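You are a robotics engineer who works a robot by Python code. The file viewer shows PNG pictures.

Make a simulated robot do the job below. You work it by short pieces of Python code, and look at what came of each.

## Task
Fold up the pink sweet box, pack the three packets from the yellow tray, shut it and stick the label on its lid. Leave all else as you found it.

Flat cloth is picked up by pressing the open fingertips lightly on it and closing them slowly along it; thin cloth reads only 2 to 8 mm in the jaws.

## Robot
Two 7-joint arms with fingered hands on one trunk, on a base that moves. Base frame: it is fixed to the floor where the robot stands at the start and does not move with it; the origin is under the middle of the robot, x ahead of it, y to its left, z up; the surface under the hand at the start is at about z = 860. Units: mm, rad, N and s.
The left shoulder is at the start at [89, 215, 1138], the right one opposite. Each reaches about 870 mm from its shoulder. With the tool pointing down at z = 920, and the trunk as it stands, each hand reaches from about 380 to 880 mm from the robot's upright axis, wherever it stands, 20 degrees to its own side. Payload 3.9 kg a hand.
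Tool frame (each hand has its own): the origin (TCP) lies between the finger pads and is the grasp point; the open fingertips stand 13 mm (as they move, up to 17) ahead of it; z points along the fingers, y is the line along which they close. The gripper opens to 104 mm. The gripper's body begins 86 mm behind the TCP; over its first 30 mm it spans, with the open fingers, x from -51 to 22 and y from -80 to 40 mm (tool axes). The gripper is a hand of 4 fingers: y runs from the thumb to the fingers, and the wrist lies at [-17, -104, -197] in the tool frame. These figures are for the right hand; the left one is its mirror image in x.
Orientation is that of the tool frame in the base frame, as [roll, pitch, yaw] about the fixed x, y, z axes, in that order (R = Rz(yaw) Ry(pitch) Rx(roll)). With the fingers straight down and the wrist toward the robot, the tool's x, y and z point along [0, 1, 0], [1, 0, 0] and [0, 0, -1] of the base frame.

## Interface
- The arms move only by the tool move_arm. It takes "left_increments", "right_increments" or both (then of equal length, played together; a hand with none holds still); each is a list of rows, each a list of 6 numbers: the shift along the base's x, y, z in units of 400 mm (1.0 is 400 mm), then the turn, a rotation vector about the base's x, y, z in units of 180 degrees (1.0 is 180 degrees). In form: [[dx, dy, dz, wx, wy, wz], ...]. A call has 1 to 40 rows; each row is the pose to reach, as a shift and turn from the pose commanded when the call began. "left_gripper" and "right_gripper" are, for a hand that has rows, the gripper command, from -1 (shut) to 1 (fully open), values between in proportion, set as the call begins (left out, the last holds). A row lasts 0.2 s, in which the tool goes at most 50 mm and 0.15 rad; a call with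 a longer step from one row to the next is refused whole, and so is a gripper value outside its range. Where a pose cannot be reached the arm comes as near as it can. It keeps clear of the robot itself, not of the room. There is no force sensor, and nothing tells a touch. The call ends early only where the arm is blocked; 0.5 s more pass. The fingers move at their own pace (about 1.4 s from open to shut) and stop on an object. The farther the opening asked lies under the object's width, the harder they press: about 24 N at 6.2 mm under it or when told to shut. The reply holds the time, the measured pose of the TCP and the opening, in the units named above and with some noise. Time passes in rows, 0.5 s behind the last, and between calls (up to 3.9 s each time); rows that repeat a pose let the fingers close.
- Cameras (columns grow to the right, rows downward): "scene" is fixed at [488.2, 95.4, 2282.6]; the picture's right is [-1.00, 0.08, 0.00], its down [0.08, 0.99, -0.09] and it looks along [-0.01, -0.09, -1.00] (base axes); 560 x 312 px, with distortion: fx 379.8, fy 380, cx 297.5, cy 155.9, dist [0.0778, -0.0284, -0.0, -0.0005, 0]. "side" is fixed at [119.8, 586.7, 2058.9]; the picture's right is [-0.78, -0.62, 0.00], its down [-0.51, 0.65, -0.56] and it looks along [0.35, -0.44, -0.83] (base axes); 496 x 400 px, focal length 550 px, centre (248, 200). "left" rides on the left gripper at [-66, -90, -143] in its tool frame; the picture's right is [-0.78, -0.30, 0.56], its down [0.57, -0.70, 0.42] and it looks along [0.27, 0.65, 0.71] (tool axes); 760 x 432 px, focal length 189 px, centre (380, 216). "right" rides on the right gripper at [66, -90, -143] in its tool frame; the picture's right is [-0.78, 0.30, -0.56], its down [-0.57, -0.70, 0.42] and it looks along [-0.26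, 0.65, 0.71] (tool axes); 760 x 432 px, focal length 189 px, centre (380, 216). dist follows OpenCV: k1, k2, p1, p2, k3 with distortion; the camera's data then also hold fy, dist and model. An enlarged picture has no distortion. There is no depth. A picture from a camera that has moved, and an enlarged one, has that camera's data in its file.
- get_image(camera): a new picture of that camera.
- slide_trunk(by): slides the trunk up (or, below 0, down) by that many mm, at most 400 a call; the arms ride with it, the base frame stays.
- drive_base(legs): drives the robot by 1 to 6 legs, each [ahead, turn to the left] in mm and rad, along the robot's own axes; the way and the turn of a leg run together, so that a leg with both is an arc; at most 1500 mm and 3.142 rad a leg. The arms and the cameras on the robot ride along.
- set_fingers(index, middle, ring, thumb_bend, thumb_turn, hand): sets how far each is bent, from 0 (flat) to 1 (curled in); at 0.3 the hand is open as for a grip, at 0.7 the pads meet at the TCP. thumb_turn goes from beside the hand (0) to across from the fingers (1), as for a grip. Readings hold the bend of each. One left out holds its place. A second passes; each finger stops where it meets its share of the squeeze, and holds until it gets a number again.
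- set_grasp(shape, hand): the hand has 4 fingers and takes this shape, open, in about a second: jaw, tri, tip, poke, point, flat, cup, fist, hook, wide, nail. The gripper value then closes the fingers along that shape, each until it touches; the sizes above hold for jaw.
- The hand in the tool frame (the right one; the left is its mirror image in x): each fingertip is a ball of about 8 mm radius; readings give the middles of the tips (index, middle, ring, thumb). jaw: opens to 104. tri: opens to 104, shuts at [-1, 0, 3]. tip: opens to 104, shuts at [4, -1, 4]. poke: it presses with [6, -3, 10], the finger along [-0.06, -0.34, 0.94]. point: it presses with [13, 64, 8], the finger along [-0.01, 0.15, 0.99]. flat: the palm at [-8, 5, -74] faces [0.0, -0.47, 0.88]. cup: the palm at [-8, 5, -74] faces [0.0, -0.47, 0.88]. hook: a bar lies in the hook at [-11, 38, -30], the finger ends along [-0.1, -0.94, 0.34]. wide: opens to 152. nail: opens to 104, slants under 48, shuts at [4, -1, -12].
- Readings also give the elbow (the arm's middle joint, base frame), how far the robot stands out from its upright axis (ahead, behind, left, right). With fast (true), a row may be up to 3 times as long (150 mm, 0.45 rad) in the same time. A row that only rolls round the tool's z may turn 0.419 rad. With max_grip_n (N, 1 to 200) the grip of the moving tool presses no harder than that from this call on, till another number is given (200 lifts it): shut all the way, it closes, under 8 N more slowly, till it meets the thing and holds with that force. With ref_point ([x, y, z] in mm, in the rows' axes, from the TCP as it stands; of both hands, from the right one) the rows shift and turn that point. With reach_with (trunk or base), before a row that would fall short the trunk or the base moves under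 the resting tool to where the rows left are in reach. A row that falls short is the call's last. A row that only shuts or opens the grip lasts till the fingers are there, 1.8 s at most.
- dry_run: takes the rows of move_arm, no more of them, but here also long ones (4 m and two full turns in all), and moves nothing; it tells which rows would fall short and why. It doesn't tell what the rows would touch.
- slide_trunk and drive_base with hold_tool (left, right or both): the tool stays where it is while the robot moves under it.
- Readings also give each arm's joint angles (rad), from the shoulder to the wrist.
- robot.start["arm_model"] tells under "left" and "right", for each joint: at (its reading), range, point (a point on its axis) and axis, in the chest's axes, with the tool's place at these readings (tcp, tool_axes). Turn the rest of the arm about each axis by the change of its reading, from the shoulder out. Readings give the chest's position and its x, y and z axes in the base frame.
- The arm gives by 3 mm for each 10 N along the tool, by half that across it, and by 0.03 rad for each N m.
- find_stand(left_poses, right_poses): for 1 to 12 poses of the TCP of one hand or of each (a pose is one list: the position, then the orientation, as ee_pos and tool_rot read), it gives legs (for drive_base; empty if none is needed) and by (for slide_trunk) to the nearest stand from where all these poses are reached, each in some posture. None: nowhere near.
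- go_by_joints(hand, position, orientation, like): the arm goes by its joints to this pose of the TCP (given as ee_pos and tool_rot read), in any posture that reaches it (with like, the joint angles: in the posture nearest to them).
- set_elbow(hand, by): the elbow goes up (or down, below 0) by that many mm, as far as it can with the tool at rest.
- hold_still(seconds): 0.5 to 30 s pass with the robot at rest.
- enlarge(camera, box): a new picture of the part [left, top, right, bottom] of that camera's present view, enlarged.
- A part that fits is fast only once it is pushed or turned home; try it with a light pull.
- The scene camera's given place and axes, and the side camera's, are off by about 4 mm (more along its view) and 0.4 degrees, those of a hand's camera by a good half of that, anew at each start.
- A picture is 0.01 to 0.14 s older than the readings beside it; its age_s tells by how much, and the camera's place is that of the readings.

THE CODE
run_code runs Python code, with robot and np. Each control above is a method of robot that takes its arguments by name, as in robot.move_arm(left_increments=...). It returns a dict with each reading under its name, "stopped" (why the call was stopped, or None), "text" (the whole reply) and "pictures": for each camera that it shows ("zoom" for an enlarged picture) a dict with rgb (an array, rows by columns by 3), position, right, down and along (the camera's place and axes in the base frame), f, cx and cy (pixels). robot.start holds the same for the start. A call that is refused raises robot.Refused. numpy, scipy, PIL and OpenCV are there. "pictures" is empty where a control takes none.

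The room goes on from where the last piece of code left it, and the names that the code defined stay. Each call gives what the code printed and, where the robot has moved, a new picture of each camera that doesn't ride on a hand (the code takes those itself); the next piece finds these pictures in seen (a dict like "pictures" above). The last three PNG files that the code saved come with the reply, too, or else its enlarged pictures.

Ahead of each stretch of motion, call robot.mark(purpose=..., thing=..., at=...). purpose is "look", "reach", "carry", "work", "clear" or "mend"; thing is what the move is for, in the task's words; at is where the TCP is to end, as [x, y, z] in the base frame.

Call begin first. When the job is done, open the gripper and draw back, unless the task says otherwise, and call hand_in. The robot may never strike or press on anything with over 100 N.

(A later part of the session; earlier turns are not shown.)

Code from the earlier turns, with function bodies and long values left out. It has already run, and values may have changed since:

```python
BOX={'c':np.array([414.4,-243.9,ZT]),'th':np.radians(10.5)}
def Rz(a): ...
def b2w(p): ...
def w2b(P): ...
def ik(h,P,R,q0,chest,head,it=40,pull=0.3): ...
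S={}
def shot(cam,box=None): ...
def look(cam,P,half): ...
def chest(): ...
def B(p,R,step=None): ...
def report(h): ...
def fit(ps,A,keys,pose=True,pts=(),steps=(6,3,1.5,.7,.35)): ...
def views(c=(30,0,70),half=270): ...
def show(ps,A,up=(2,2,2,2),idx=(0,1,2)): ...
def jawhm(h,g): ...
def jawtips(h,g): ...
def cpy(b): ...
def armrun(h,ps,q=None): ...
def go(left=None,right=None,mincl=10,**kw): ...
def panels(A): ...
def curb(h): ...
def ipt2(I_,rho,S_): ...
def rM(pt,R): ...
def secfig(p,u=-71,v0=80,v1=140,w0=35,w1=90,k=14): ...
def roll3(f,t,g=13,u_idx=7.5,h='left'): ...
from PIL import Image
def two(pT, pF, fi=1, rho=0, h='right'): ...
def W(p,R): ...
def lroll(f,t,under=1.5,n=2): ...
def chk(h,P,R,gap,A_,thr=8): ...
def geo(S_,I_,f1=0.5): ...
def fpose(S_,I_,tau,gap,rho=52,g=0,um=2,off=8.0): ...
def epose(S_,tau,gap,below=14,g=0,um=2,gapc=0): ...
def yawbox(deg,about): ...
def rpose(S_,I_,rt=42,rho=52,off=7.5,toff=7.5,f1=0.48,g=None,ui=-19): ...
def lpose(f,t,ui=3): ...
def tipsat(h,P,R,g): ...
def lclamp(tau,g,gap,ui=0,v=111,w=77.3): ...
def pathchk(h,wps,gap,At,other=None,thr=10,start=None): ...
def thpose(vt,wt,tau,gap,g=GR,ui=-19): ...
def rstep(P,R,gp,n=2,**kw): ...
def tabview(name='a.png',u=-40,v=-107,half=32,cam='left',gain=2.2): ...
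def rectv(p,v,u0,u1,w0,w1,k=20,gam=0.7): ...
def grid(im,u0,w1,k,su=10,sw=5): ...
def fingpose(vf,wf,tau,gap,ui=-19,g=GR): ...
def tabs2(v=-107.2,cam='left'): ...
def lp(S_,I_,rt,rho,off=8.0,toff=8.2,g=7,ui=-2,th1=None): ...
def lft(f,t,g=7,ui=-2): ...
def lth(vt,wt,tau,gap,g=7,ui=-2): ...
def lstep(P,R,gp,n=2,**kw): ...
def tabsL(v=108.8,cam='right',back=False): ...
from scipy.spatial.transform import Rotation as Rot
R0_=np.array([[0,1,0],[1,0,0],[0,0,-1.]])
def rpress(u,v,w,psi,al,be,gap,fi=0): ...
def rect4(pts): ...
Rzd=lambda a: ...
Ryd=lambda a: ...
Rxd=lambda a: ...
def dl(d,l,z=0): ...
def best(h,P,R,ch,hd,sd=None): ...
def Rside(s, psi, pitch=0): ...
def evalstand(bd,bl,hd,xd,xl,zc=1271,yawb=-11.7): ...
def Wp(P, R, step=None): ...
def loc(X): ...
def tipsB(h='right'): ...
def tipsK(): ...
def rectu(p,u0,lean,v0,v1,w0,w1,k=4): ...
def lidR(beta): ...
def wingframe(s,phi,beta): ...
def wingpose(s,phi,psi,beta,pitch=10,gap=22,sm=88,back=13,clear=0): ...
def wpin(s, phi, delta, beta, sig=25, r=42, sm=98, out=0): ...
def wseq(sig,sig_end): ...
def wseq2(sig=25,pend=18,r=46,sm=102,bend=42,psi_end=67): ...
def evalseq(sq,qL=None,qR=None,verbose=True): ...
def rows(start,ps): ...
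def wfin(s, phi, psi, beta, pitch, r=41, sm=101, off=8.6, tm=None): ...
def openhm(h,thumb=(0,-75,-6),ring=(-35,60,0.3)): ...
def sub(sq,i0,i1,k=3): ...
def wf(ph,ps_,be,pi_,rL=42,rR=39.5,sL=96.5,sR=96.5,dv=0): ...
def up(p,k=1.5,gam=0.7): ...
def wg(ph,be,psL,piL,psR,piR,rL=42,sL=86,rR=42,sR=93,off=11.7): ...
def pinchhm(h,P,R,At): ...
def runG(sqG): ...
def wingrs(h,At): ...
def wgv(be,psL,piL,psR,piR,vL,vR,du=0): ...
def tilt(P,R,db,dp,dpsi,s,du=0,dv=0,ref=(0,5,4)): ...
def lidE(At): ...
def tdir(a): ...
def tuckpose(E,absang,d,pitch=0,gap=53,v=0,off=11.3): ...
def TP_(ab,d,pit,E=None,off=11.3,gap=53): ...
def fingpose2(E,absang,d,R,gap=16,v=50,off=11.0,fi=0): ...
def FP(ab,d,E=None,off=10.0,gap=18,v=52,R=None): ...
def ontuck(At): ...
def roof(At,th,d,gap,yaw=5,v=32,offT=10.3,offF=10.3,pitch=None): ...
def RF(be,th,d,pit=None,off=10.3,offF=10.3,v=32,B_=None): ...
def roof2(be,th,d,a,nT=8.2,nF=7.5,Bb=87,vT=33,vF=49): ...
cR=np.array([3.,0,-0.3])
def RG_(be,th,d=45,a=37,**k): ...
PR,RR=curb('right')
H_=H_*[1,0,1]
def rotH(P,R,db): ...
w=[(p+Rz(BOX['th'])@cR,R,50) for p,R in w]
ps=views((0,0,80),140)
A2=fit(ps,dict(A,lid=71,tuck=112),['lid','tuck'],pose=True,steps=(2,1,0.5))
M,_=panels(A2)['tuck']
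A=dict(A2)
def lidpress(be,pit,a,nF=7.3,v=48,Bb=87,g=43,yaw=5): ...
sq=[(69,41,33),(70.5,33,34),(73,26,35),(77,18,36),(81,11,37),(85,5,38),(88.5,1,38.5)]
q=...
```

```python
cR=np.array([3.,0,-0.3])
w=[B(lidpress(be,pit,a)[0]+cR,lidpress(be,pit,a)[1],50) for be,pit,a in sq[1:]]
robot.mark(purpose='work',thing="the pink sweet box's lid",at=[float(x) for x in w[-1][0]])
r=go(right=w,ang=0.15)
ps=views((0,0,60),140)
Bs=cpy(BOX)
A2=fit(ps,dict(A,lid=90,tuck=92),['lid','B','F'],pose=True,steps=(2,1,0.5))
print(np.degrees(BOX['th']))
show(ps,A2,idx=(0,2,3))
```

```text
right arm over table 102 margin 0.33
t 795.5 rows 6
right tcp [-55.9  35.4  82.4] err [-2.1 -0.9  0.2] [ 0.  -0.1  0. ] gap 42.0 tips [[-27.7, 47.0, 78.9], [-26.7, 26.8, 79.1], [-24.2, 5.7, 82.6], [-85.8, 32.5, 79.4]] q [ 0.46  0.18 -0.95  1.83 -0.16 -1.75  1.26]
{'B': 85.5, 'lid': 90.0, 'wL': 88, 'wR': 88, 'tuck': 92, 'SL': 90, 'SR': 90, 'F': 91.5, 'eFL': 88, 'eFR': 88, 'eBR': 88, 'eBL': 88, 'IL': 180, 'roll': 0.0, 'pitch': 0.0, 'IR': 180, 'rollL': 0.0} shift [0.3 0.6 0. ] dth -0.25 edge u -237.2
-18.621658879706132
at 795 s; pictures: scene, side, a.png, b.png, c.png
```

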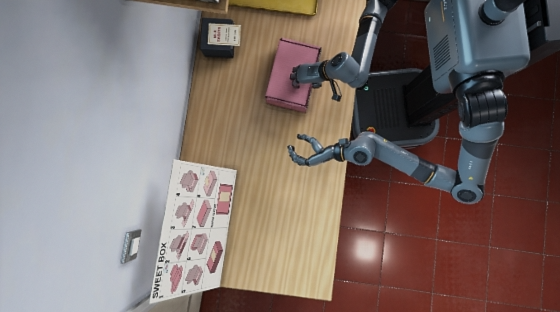

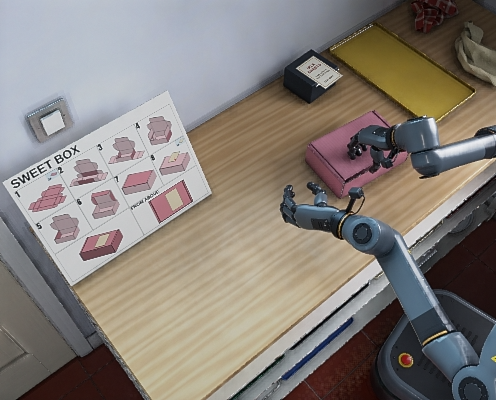

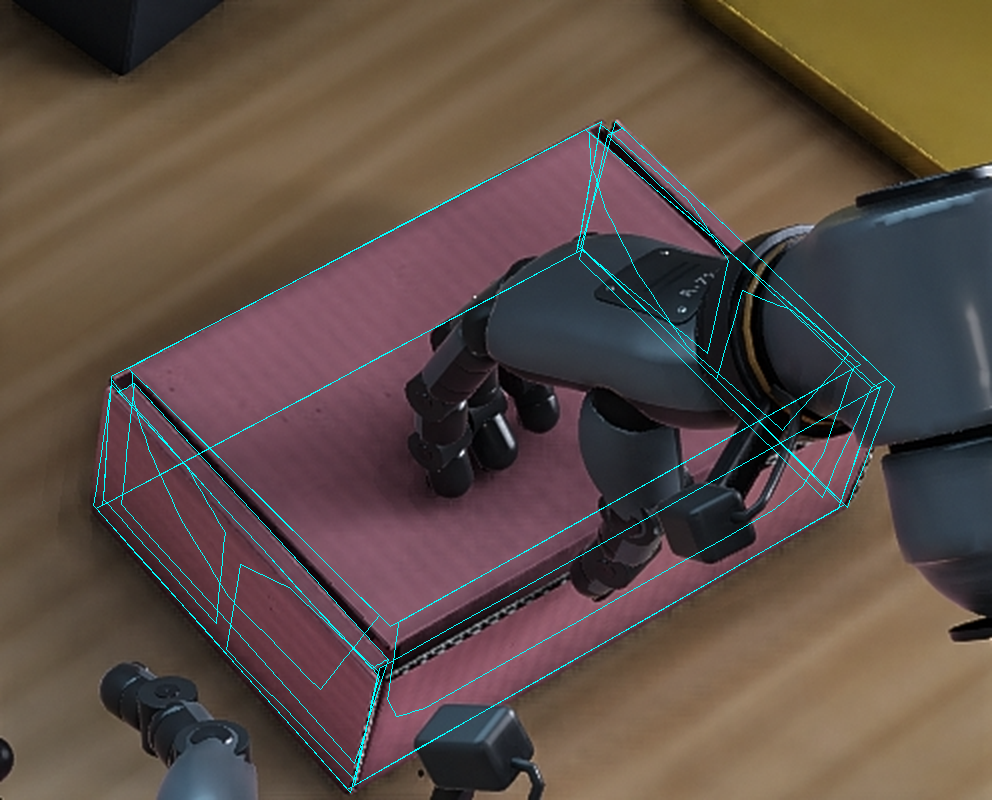

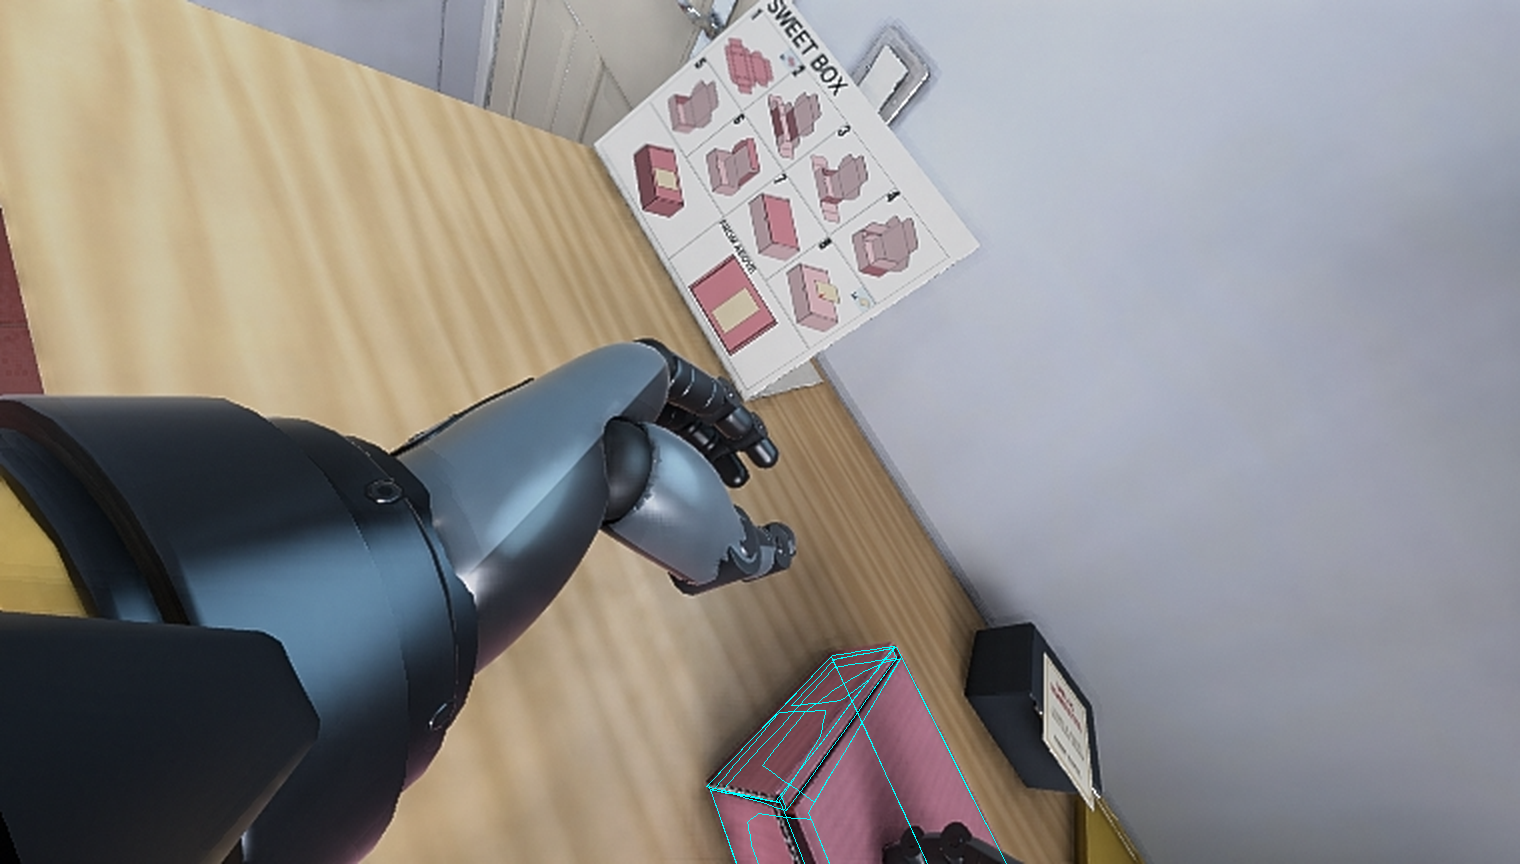

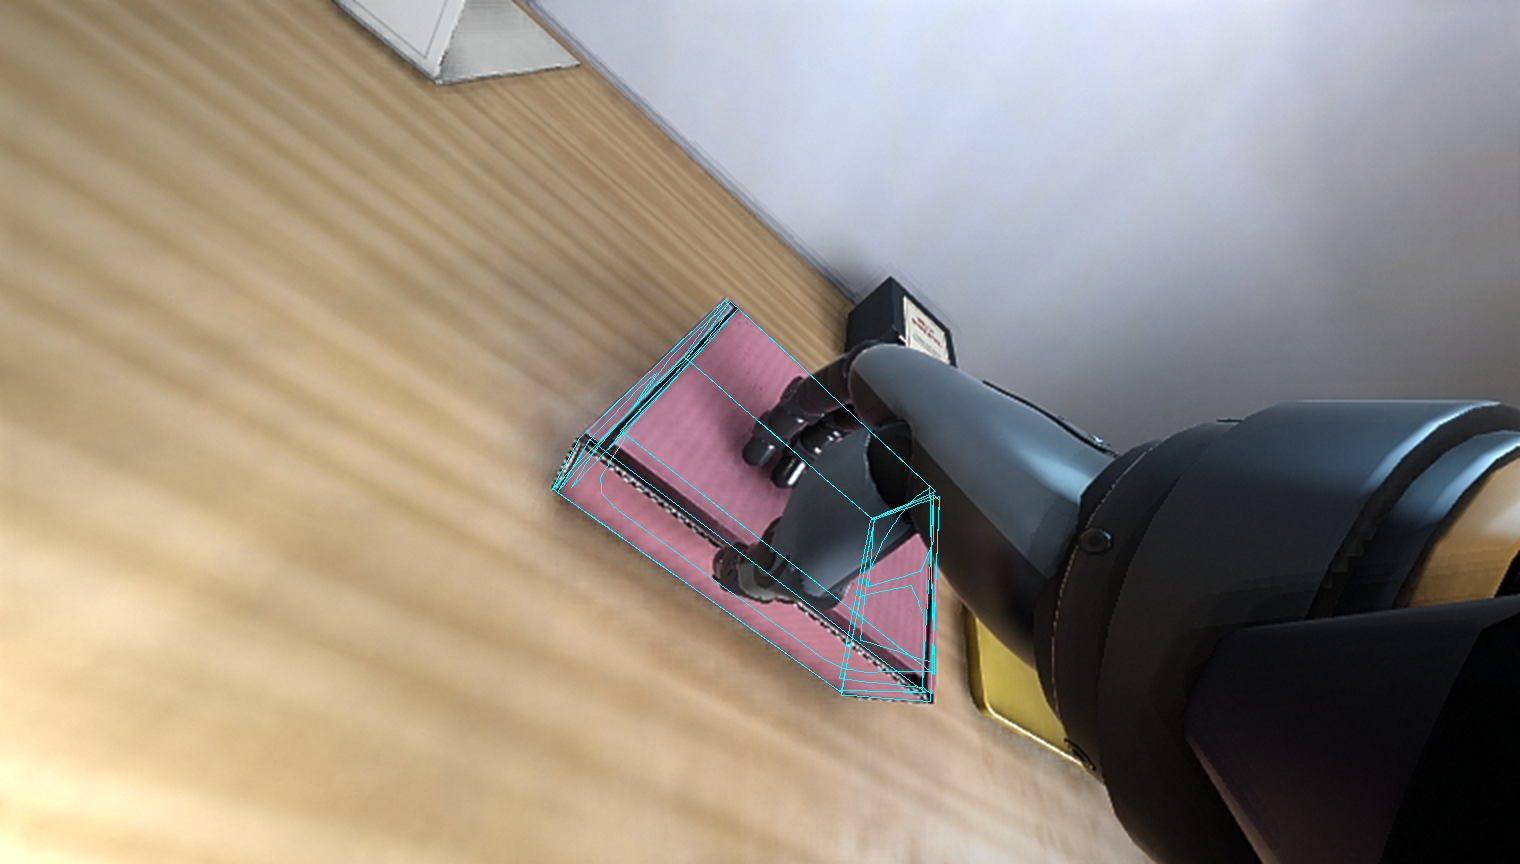

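```python
PR,RR=curb('right')
robot.mark(purpose='work',thing="the pink sweet box's lid",at=[float(x) for x in b2w(PR+[-3,0,-8])])
r=go(right=[B(PR+[-1,0,-4],RR),B(PR+[-3,0,-8],RR)])
ps=views((0,0,60),140)
A2=fit(ps,dict(A,lid=93,B=87,F=89,tuck=90),['lid','B','F'],pose=False,steps=(1,0.5))
za=look('side',b2w((-60,95,65)),50); zb=look('right',b2w((-70,95,65)),50); zc=look('left',b2w((-40,105,65)),70)
up(za,2).save('a.png'); up(zb).save('b.png'); up(zc).save('c.png')
```

```text
right arm over table 120 margin 0.27
t 796.3 rows 2
right tcp [-57.7  34.7  76.8] err [-0.4 -0.7  2.6] [ 0.2 -0.6 -0. ] gap 44.2 tips [[-29.2, 47.2, 74.6], [-27.9, 26.8, 74.9], [-25.9, 5.2, 77.1], [-87.6, 31.8, 73.4]] q [ 0.49  0.23 -1.    1.84 -0.12 -1.74  1.33]
{'B': 85.5, 'lid': 93.5, 'wL': 88, 'wR': 88, 'tuck': 90, 'SL': 90, 'SR': 90, 'F': 91.5, 'eFL': 88, 'eFR': 88, 'eBR': 88, 'eBL': 88, 'IL': 180, 'roll': 0.0, 'pitch': 0.0, 'IR': 180, 'rollL': 0.0} shift [0. 0. 0.] dth 0.0 edge u -237.2
at 796 s; pictures: scene, side, a.png, b.png, c.png
```

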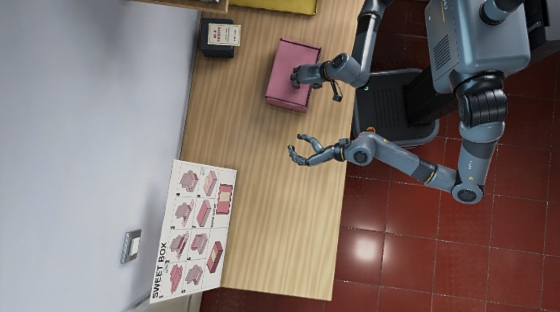

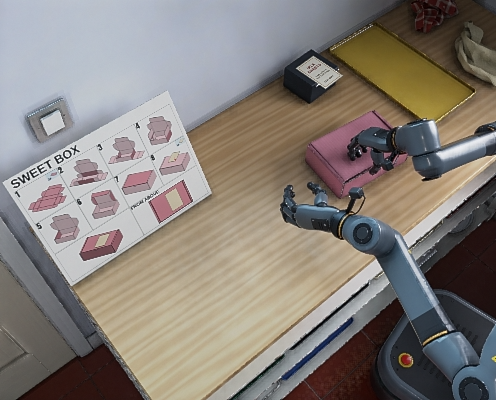

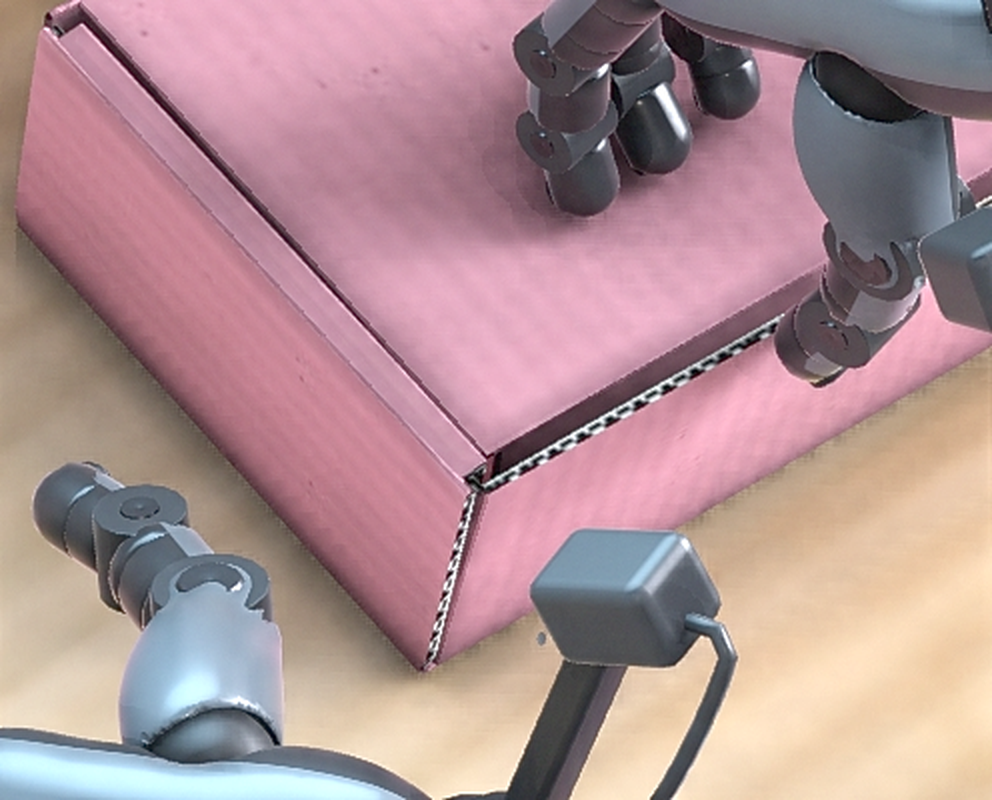

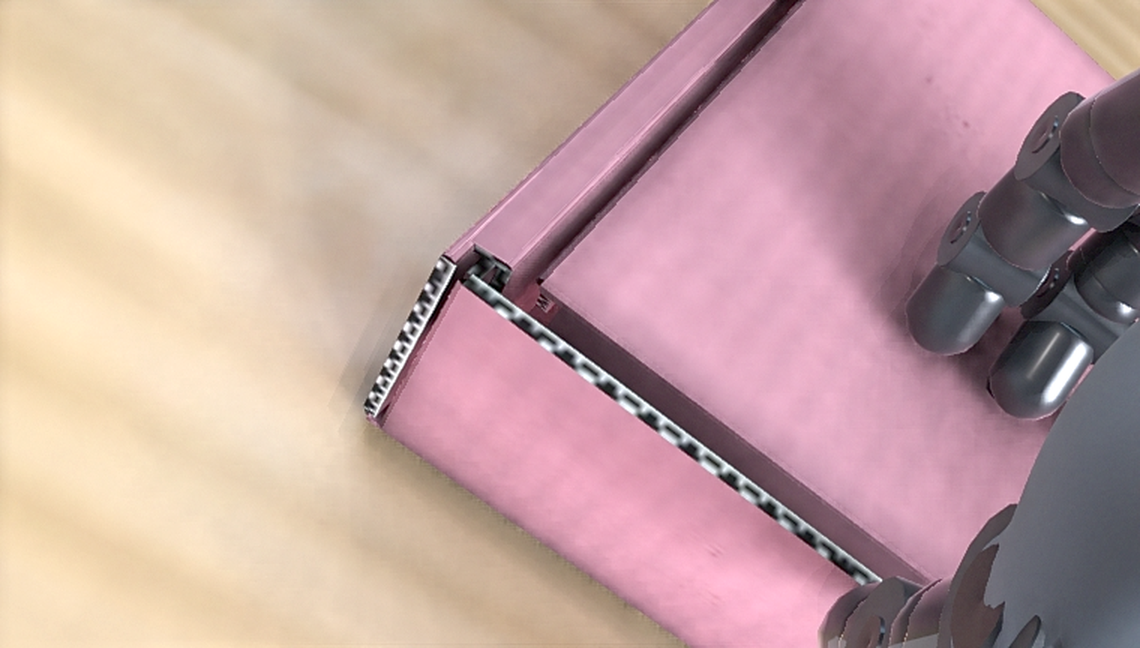

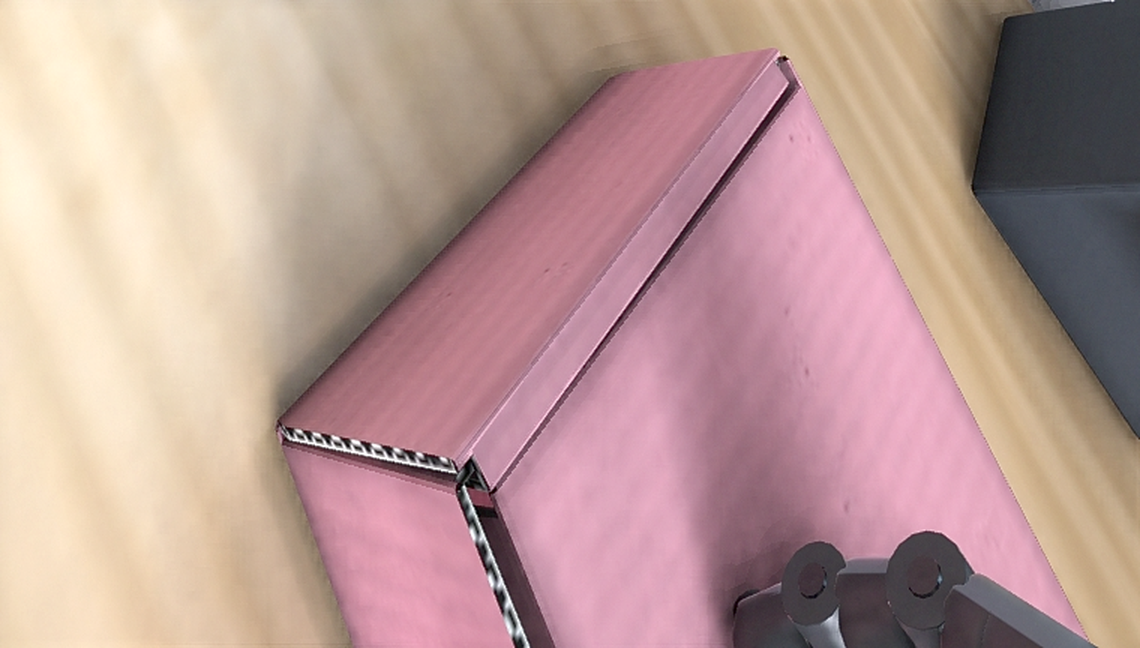

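```python
PR,RR=curb('right')
robot.mark(purpose='work',thing="the pink sweet box's lid",at=[float(x) for x in b2w(PR+[-6,0,0])])
r=go(right=[B(PR+[-3,0,0],RR),B(PR+[-6,0,0.5],RR)])
za=look('side',b2w((-10,95,65)),70); zb=look('right',b2w((-70,95,65)),50); zc=look('left',b2w((-40,105,65)),70)
up(za,2).save('a.png'); up(zb).save('b.png'); up(zc).save('c.png')
```

```text
right arm over table 125 margin 0.26
t 797.1 rows 2
right tcp [-62.8  34.   77.3] err [ 0.4 -1.4  2.6] [ 0.1 -0.9 -0.1] gap 43.1 tips [[-34.7, 45.5, 74.6], [-29.3, 25.8, 74.4], [-31.0, 4.4, 77.9], [-92.7, 31.1, 73.8]] q [ 0.49  0.23 -1.    1.85 -0.13 -1.75  1.34]
at 797 s; pictures: scene, side, a.png, b.png, c.png
```

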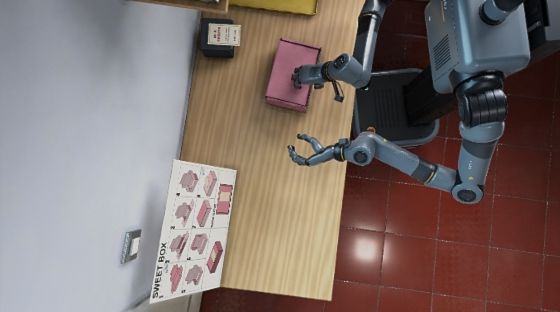

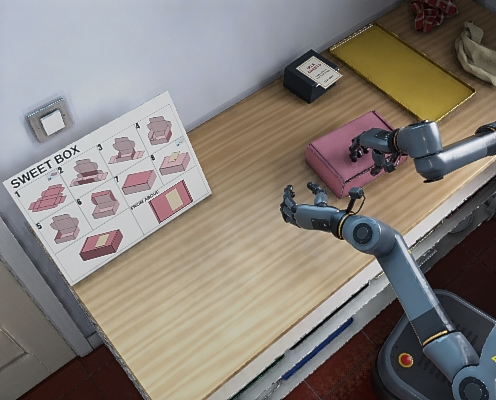

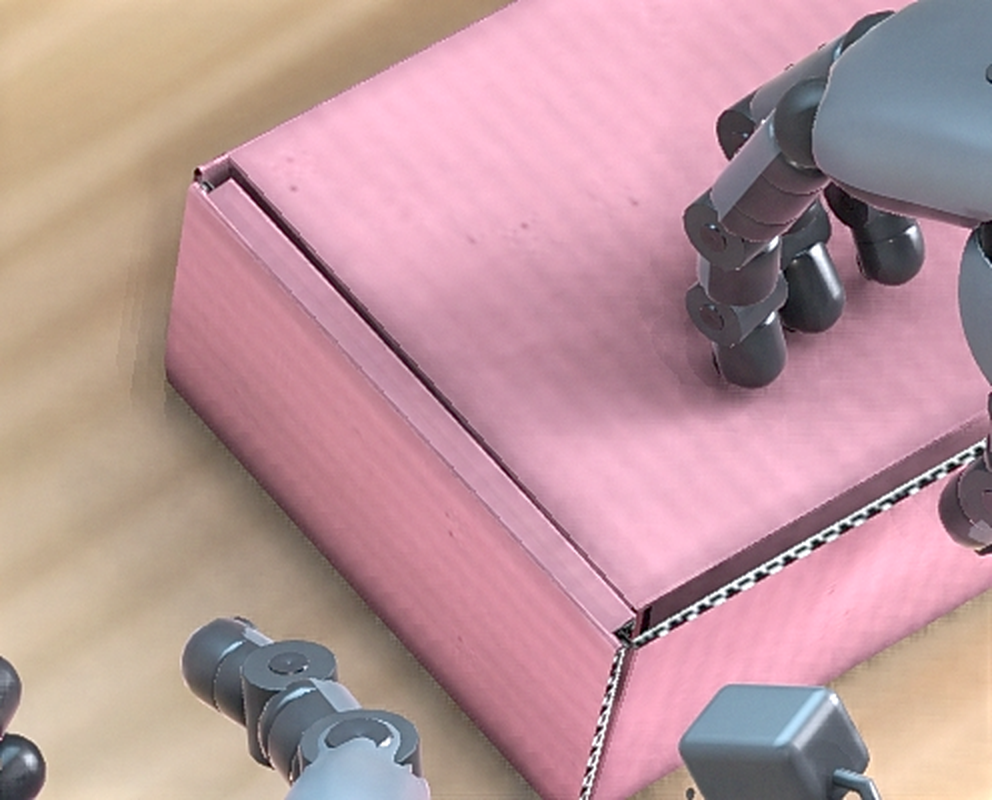

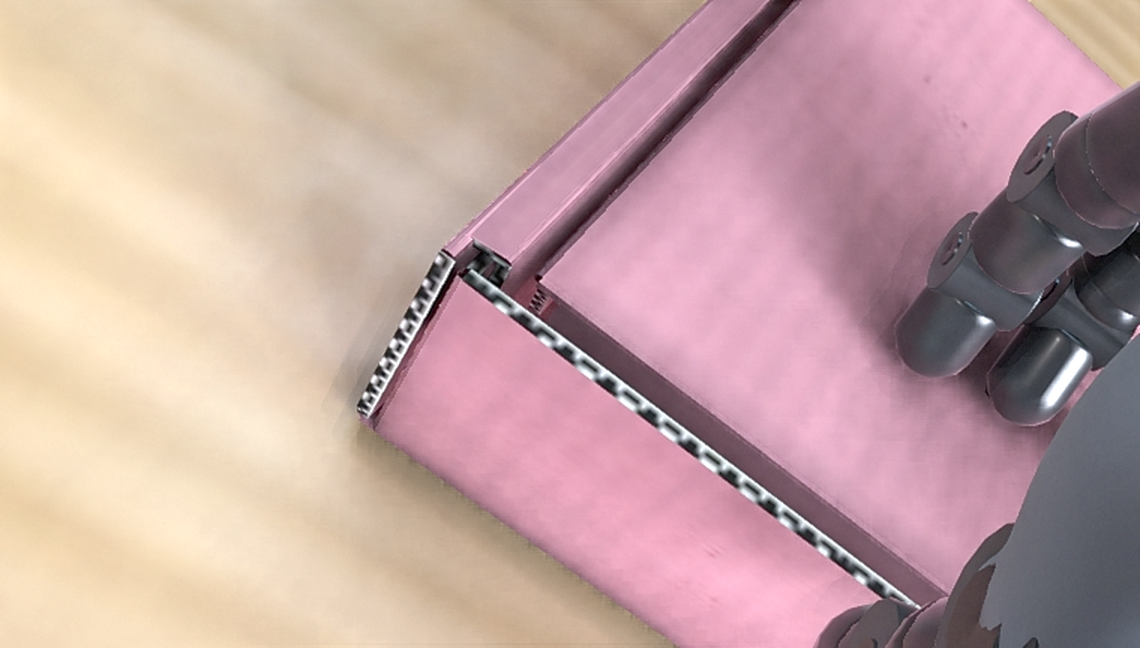

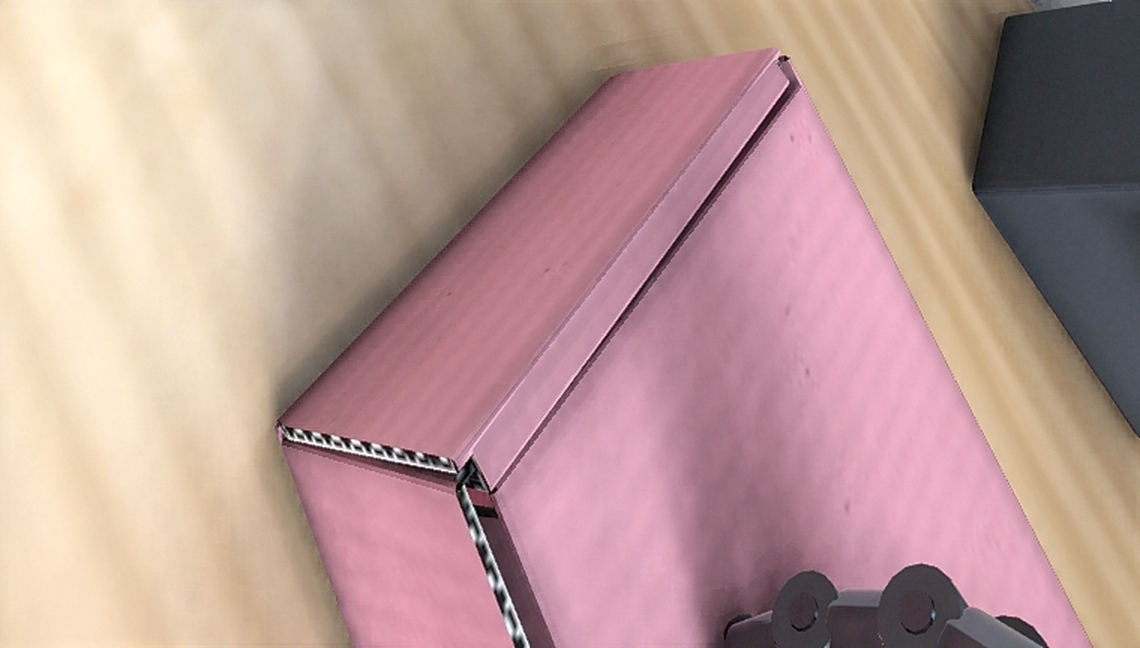

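```python
A=dict(A,B=86.5,lid=94,F=90,tuck=87)
LC=np.array([701.7,-491.5,932.5]); LA=-7.4
ex=Rzd(LA)@np.array([1.,0,0]); ey=Rzd(LA)@np.array([0,1.,0]); LN=LC-57.3*ex
RU=np.array([[0,0,1.],[-1,0,0],[0,-1,0]])   # columns x,y,z: palm up, fingers pointing +x
print(np.linalg.det(RU))
def Rlab(yaw,pit): return Rzd(LA+yaw)@Ryd(pit)@RU
def tob(P,R): return w2b(P),Rz(-BOX['th'])@R
def dispclear(hm,P,R):
    X=hm[1]@R.T+P; Y=np.c_[(X-LN)@ex,(X-LN)@ey,X[:,2]-LC[2]]; out={}
    for nm,lo,hi in (('disp',(34,-59,-70),(150,59,-2)),('plate',(24,-51,-4),(40,51,-0.5)),('label',(0,-38,-0.2),(114.6,38,0.2)),('table',(-900,-900,-200),(900,900,-70))):
        d=np.linalg.norm(np.maximum(0,np.maximum(np.array(lo)-Y,Y-np.array(hi))),axis=1)-hm[2]; i=d.argmin(); out[nm]=(hm[0][i],round(float(d[i]),1))
    return out
q0=np.array(S['right_joint angles']); qs=q0.copy(); qs[6]-=np.pi
ch,hd=chest()
for yaw in (0,10,20):
  for pit in (15,25):
    R=Rlab(yaw,pit); P=LN+ex*10.5-R@np.array([0,0,3.5])
    q,e,m,el=ik('right',P,R,qs,ch,hd,it=40)
    print(yaw,pit,'q',q.round(2),round(m,2),round(e,1),'pinch',chk('right',*tob(P,R),24,A,30),dispclear(jawhm('right',24),P,R))
    Pp=P-ex*24; print('      pre',chk('right',*tob(Pp,R),24,A,30),dispclear(jawhm('right',24),Pp,R)['label'])
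```

```text
1.0
0 15 q [ 0.75  0.62 -0.96  1.42  0.38 -1.11 -2.01] 0.9 0.0 pinch {} {'disp': ('middle3', 20.2), 'plate': ('th3', 14.3), 'label': ('ring3', 10.7), 'table': ('ring1', 33.2)}
      pre {'middle1-B': 26.8, 'ring1-B': 25.6, 'palm-B': 16.6, 'middle1-lid': 27.3, 'ring1-lid': 25.8, 'palm-lid': 16.6, 'middle1-eBR': 29.2, 'palm-eBR': 24.2, 'middle1-wR': 29.7, 'palm-wR': 23.5, 'palm-SR': 26.5, 'palm-stR': 28.4, 'palm-IR': 28.4} ('th3', 13.6)
0 25 q [ 0.85  0.62 -0.97  1.37  0.63 -1.21 -2.11] 0.8 0.0 pinch {} {'disp': ('th3', 17.8), 'plate': ('th3', 12.1), 'label': ('ring3', 9.1), 'table': ('ring2', 39.6)}
      pre {'middle1-B': 26.8, 'ring1-B': 26.4, 'palm-B': 22.0, 'middle1-lid': 26.8, 'ring1-lid': 26.4, 'palm-lid': 22.0, 'middle1-eBR': 29.6, 'palm-eBR': 29.5, 'middle1-wR': 29.2, 'palm-wR': 28.4} ('th3', 11.4)
10 15 q [ 0.8   0.75 -1.07  1.49  0.52 -0.96 -2.1 ] 0.9 0.0 pinch {} {'disp': ('index3', 18.8), 'plate': ('th3', 14.3), 'label': ('ring3', 10.9), 'table': ('ring1', 33.2)}
      pre {'middle1-B': 29.6, 'ring1-B': 24.1, 'palm-B': 15.4, 'ring1-lid': 24.4, 'palm-lid': 15.4, 'middle1-eBR': 29.6, 'palm-eBR': 20.8, 'ring1-wR': 28.8, 'palm-wR': 19.3, 'palm-SR': 24.0, 'palm-stR': 24.5, 'palm-IR': 24.5} ('th3', 13.6)
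10 25 q [ 0.91  0.74 -1.09  1.44  0.78 -1.08 -2.23] 0.77 0.0 pinch {} {'disp': ('th3', 17.9), 'plate': ('th3', 12.1), 'label': ('ring3', 10.1), 'table': ('ring2', 39.6)}
      pre {'middle1-B': 29.5, 'ring1-B': 24.9, 'palm-B': 20.9, 'ring1-lid': 24.9, 'palm-lid': 20.9, 'middle1-eBR': 29.9, 'palm-eBR': 26.4, 'ring1-wR': 29.3, 'palm-wR': 24.6, 'palm-SR': 28.6, 'palm-stR': 29.1, 'palm-IR': 29.1} ('th3', 11.4)
20 15 q [ 0.9   0.88 -1.24  1.53  0.68 -0.77 -2.21] 0.8 0.0 pinch {} {'disp': ('index3', 17.2), 'plate': ('index3', 13.8), 'label': ('middle3', 11.5), 'table': ('ring1', 33.2)}
      pre {'ring1-B': 25.5, 'palm-B': 17.2, 'ring1-lid': 25.9, 'palm-lid': 17.6, 'ring1-eBR': 25.8, 'palm-eBR': 17.5, 'ring1-wR': 27.8, 'palm-wR': 19.6, 'ring1-SR': 28.6, 'palm-SR': 20.0, 'palm-stR': 23.6, 'palm-IR': 23.6} ('th3', 13.7)
20 25 q [ 1.    0.85 -1.24  1.47  0.95 -0.92 -2.38] 0.63 0.0 pinch {} {'disp': ('th3', 18.1), 'plate': ('th3', 12.2), 'label': ('middle3', 10.5), 'table': ('ring2', 39.6)}
      pre {'ring1-B': 26.3, 'palm-B': 22.5, 'ring1-lid': 26.4, 'palm-lid': 22.7, 'ring1-eBR': 27.1, 'palm-eBR': 23.3, 'ring1-wR': 28.4, 'palm-wR': 24.5, 'ring1-SR': 29.3, 'palm-SR': 24.6, 'palm-stR': 27.9, 'palm-IR': 27.9} ('th3', 11.5)
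at 797 s; pictures: none, as the robot has not moved
```

```python
report('right'); report('left')
print(BOX, A)
print(LC,LA,LN,ex,ey)
import inspect
```

```text
right tcp [-62.8  34.   77.3] err [ 0.4 -1.4  2.6] [ 0.1 -0.9 -0.1] gap 43.1 tips [[-34.7, 45.5, 74.6], [-29.3, 25.8, 74.4], [-31.0, 4.4, 77.9], [-92.7, 31.1, 73.8]] q [ 0.49  0.23 -1.    1.85 -0.13 -1.75  1.34]
left tcp [-73.9 250.  149.8] err [-1.7  0.4 -0.2] [-0.1 -0.2 -0. ] gap 32.4 tips [[-57.7, 273.6, 149.6], [-64.2, 273.0, 131.5], [-68.3, 294.9, 105.5], [-79.0, 231.0, 153.1]] q [-0.21  0.83 -0.35  2.15 -0.14 -0.61  2.48]
{'c': array([ 462.  , -329.48,  862.5 ]), 'th': np.float64(-0.32500925963411065)} {'B': 86.5, 'lid': 94, 'wL': 88, 'wR': 88, 'tuck': 87, 'SL': 90, 'SR': 90, 'F': 90, 'eFL': 88, 'eFR': 88, 'eBR': 88, 'eBL': 88, 'IL': 180, 'roll': 0.0, 'pitch': 0.0, 'IR': 180, 'rollL': 0.0}
[ 701.7 -491.5  932.5] -7.4 [ 644.88 -484.12  932.5 ] [ 0.99 -0.13  0.  ] [0.13 0.99 0.  ]
at 797 s; pictures: none, as the robot has not moved
```

```python
p1=shot('side'); p2=shot('scene'); p3=shot('right'); p4=shot('left')
up(p1,2).save('a.png'); up(p2,2).save('b.png')
im=Image.new('RGB',(1140,648*2)); im.paste(up(p3),(0,0)); im.paste(up(p4),(0,648)); im.save('c.png')
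print(RU, R0_)
```

```text
[[ 0.  0.  1.]
 [-1.  0.  0.]
 [ 0. -1.  0.]] [[ 0.  1.  0.]
 [ 1.  0.  0.]
 [ 0.  0. -1.]]
at 797 s; pictures: a.png, b.png, c.png
```

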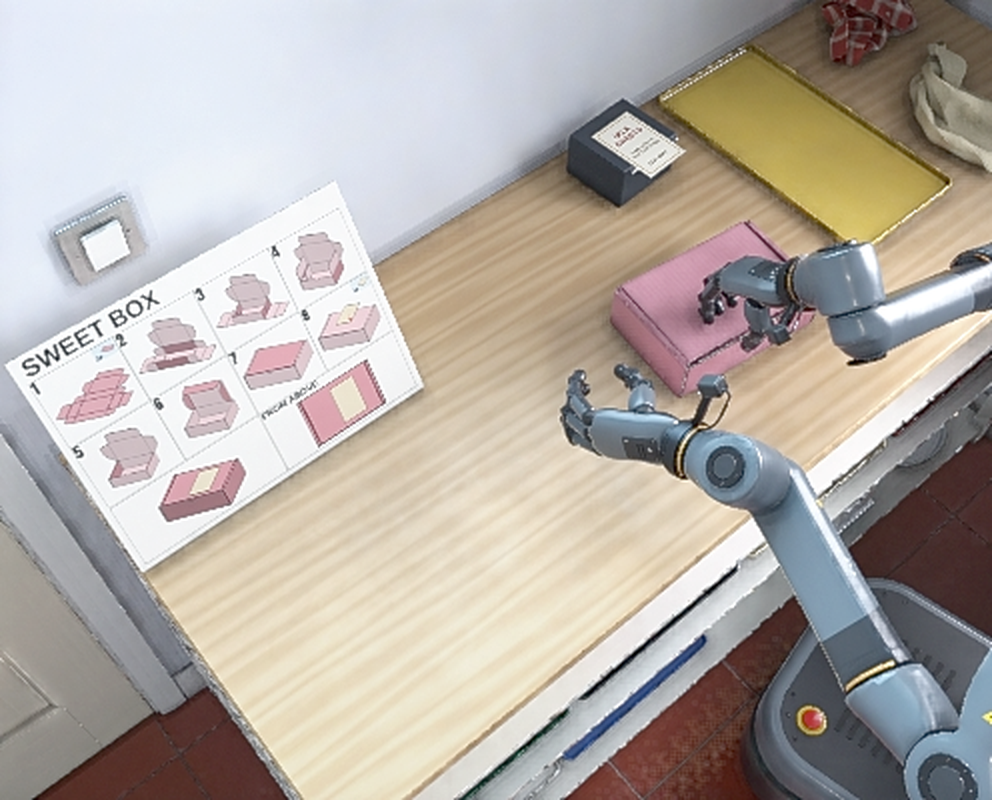

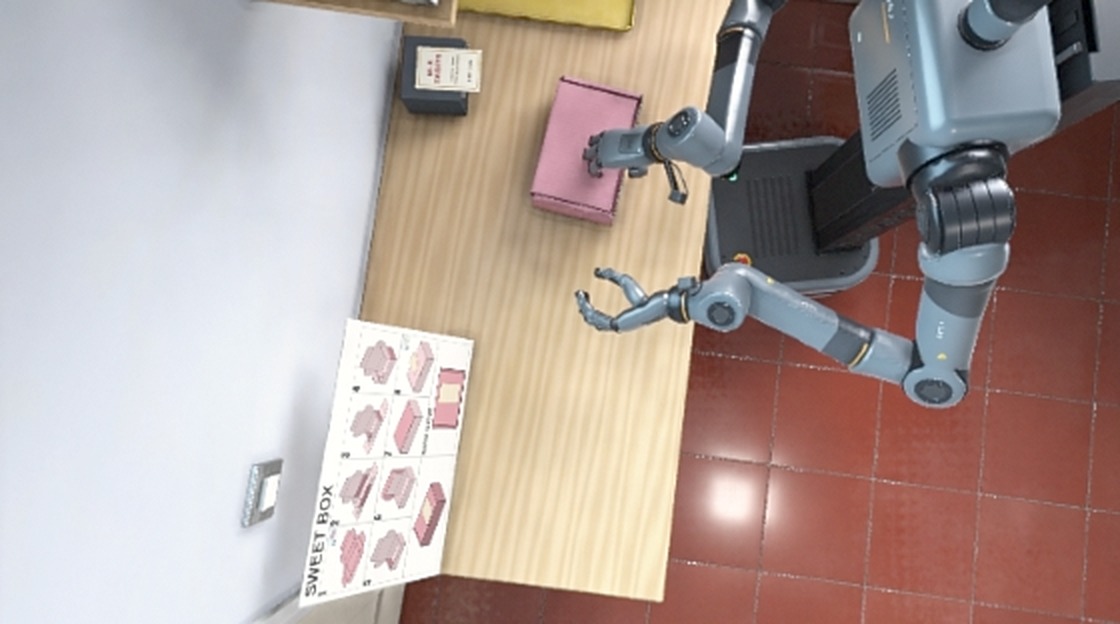

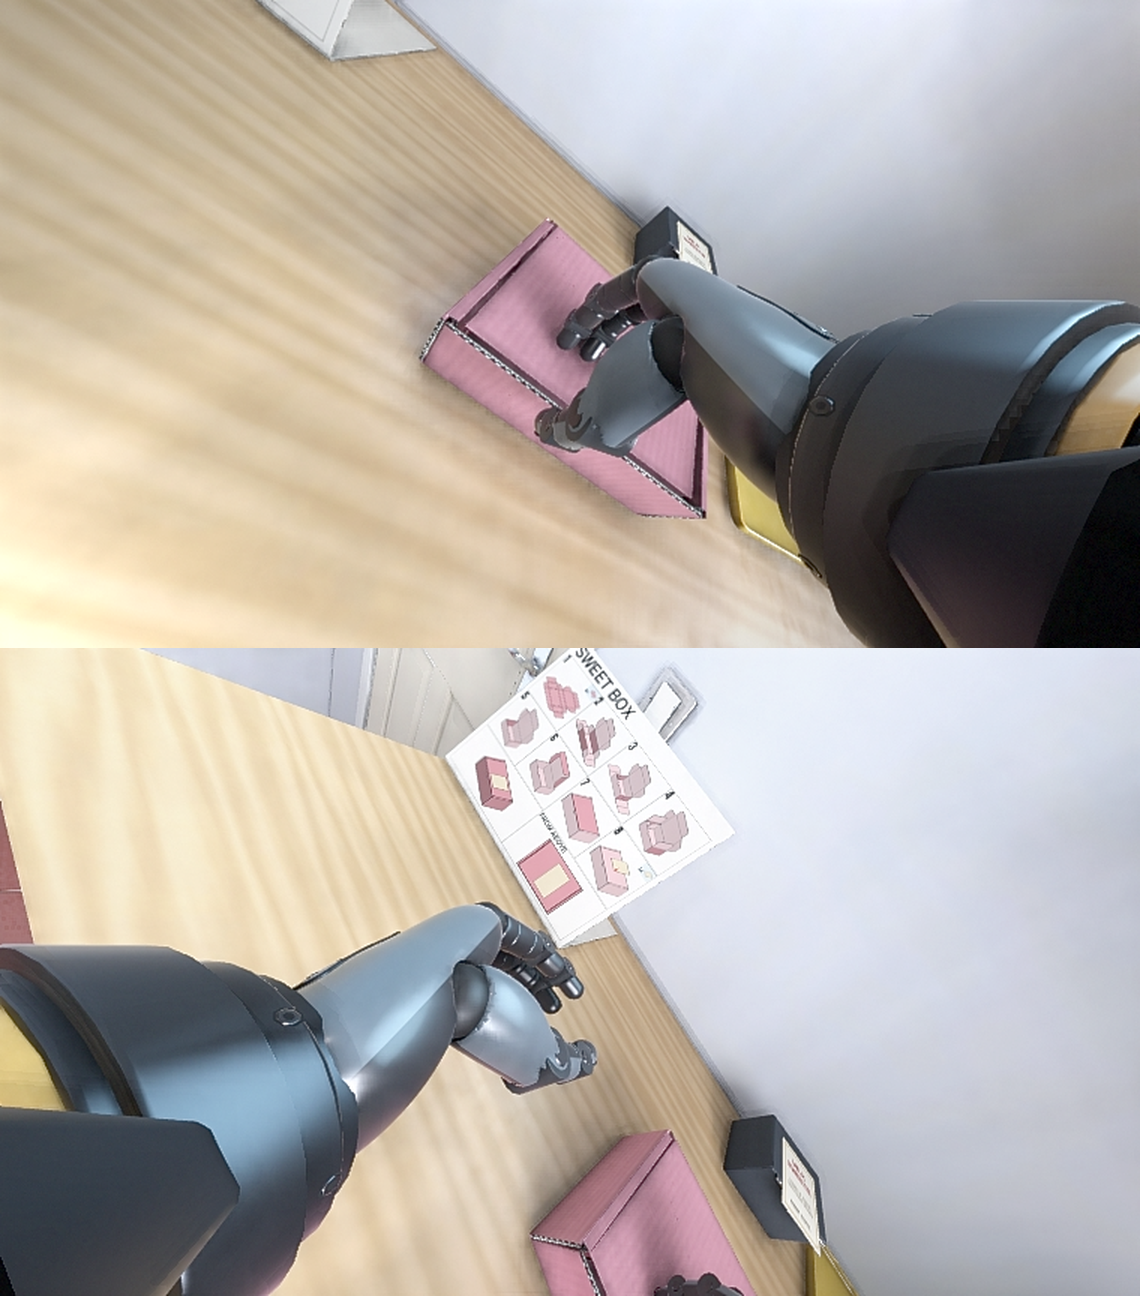

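```python
a=shot('side',[130,125,213,192]); b=shot('side',[275,40,358,107]); c=shot('left',[330,110,470,190])
up(a,2).save('a.png'); up(b,2).save('b.png'); up(c,1.5).save('c.png')
```

```text
at 797 s; pictures: a.png, b.png, c.png
```

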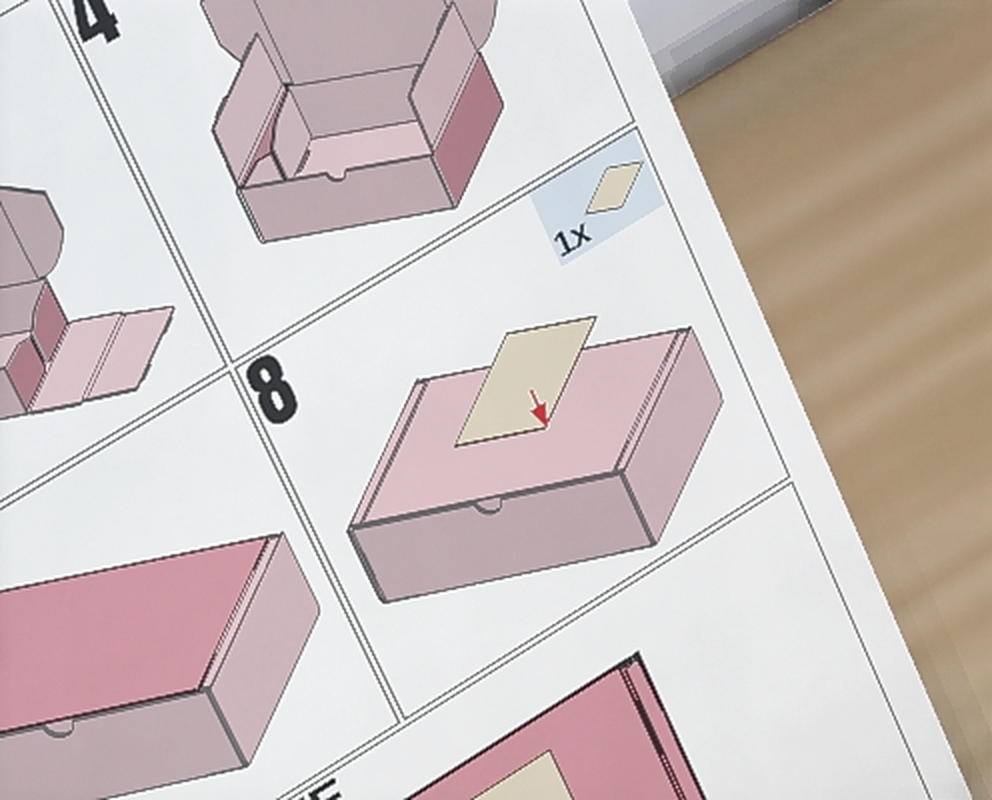

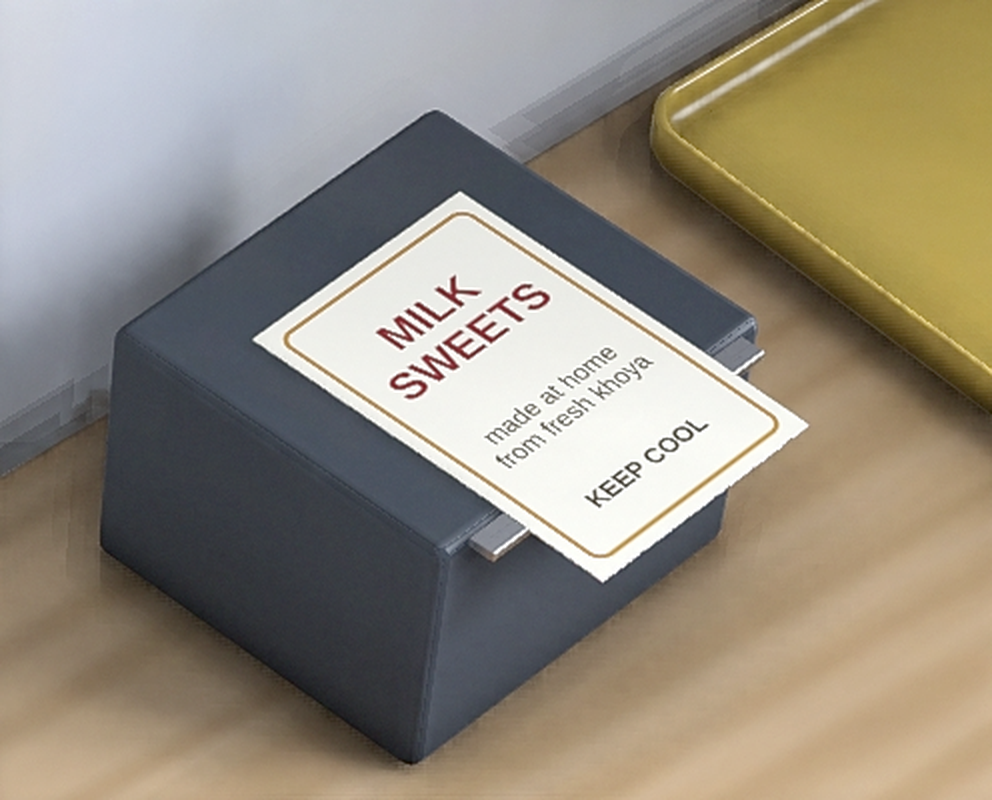

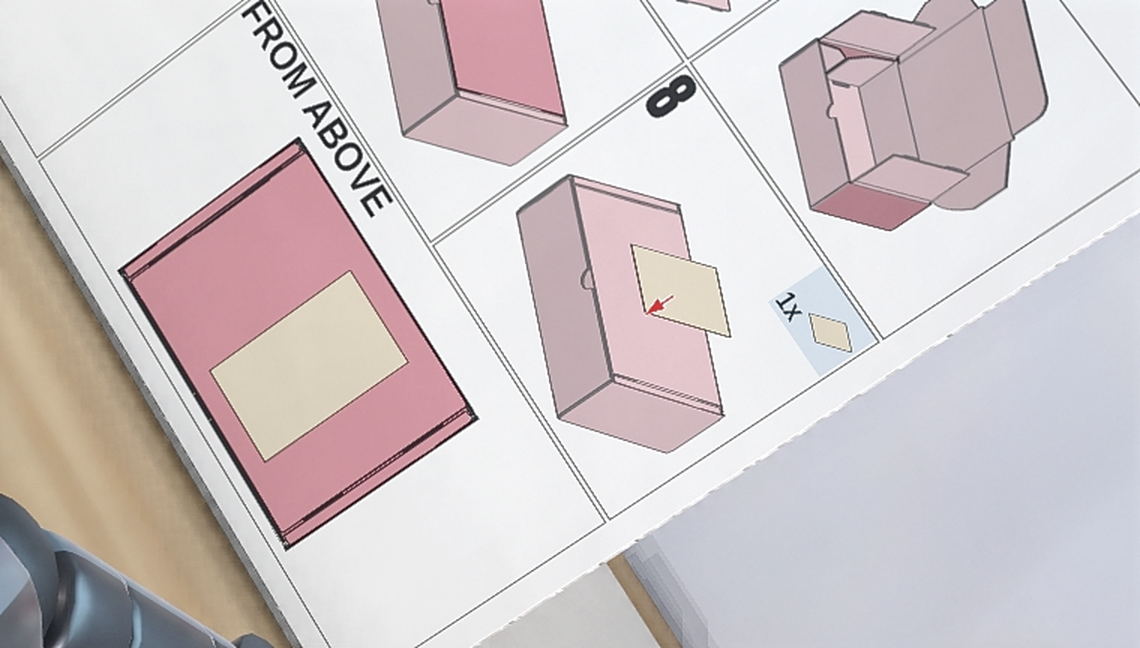

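```python
Pb,Rb=curb('right'); print(Pb)
robot.mark(purpose="clear",thing="pink sweet box lid",at=[float(x) for x in b2w([-66,25,135])])
r=go(right=[B(Pb+[-1,0,18],Rb,10),B([-66,25,135],Rb,25)],rg=32)
ps=views((0,0,60),190)
up(ps[0],2).save('a.png'); up(ps[1],2).save('b.png')
im=Image.new('RGB',(1140,648*2)); im.paste(up(ps[3]),(0,0)); im.paste(up(ps[2]),(0,648)); im.save('c.png')
```

```text
[-63.29  35.4   74.71]
right arm over table 130 margin 0.13
t 798.3 rows 4
right tcp [-66.5  25.6 134.3] err [-0.5  0.6 -0.7] [-0.   0.   0.1] gap 30.5 tips [[-42.9, 37.0, 130.8], [-43.2, 17.1, 131.3], [-39.8, -4.1, 133.7], [-91.0, 23.8, 131.0]] q [ 0.53  0.2  -0.93  1.96 -0.1  -1.9   1.26]
at 798 s; pictures: scene, side, a.png, b.png, c.png
```

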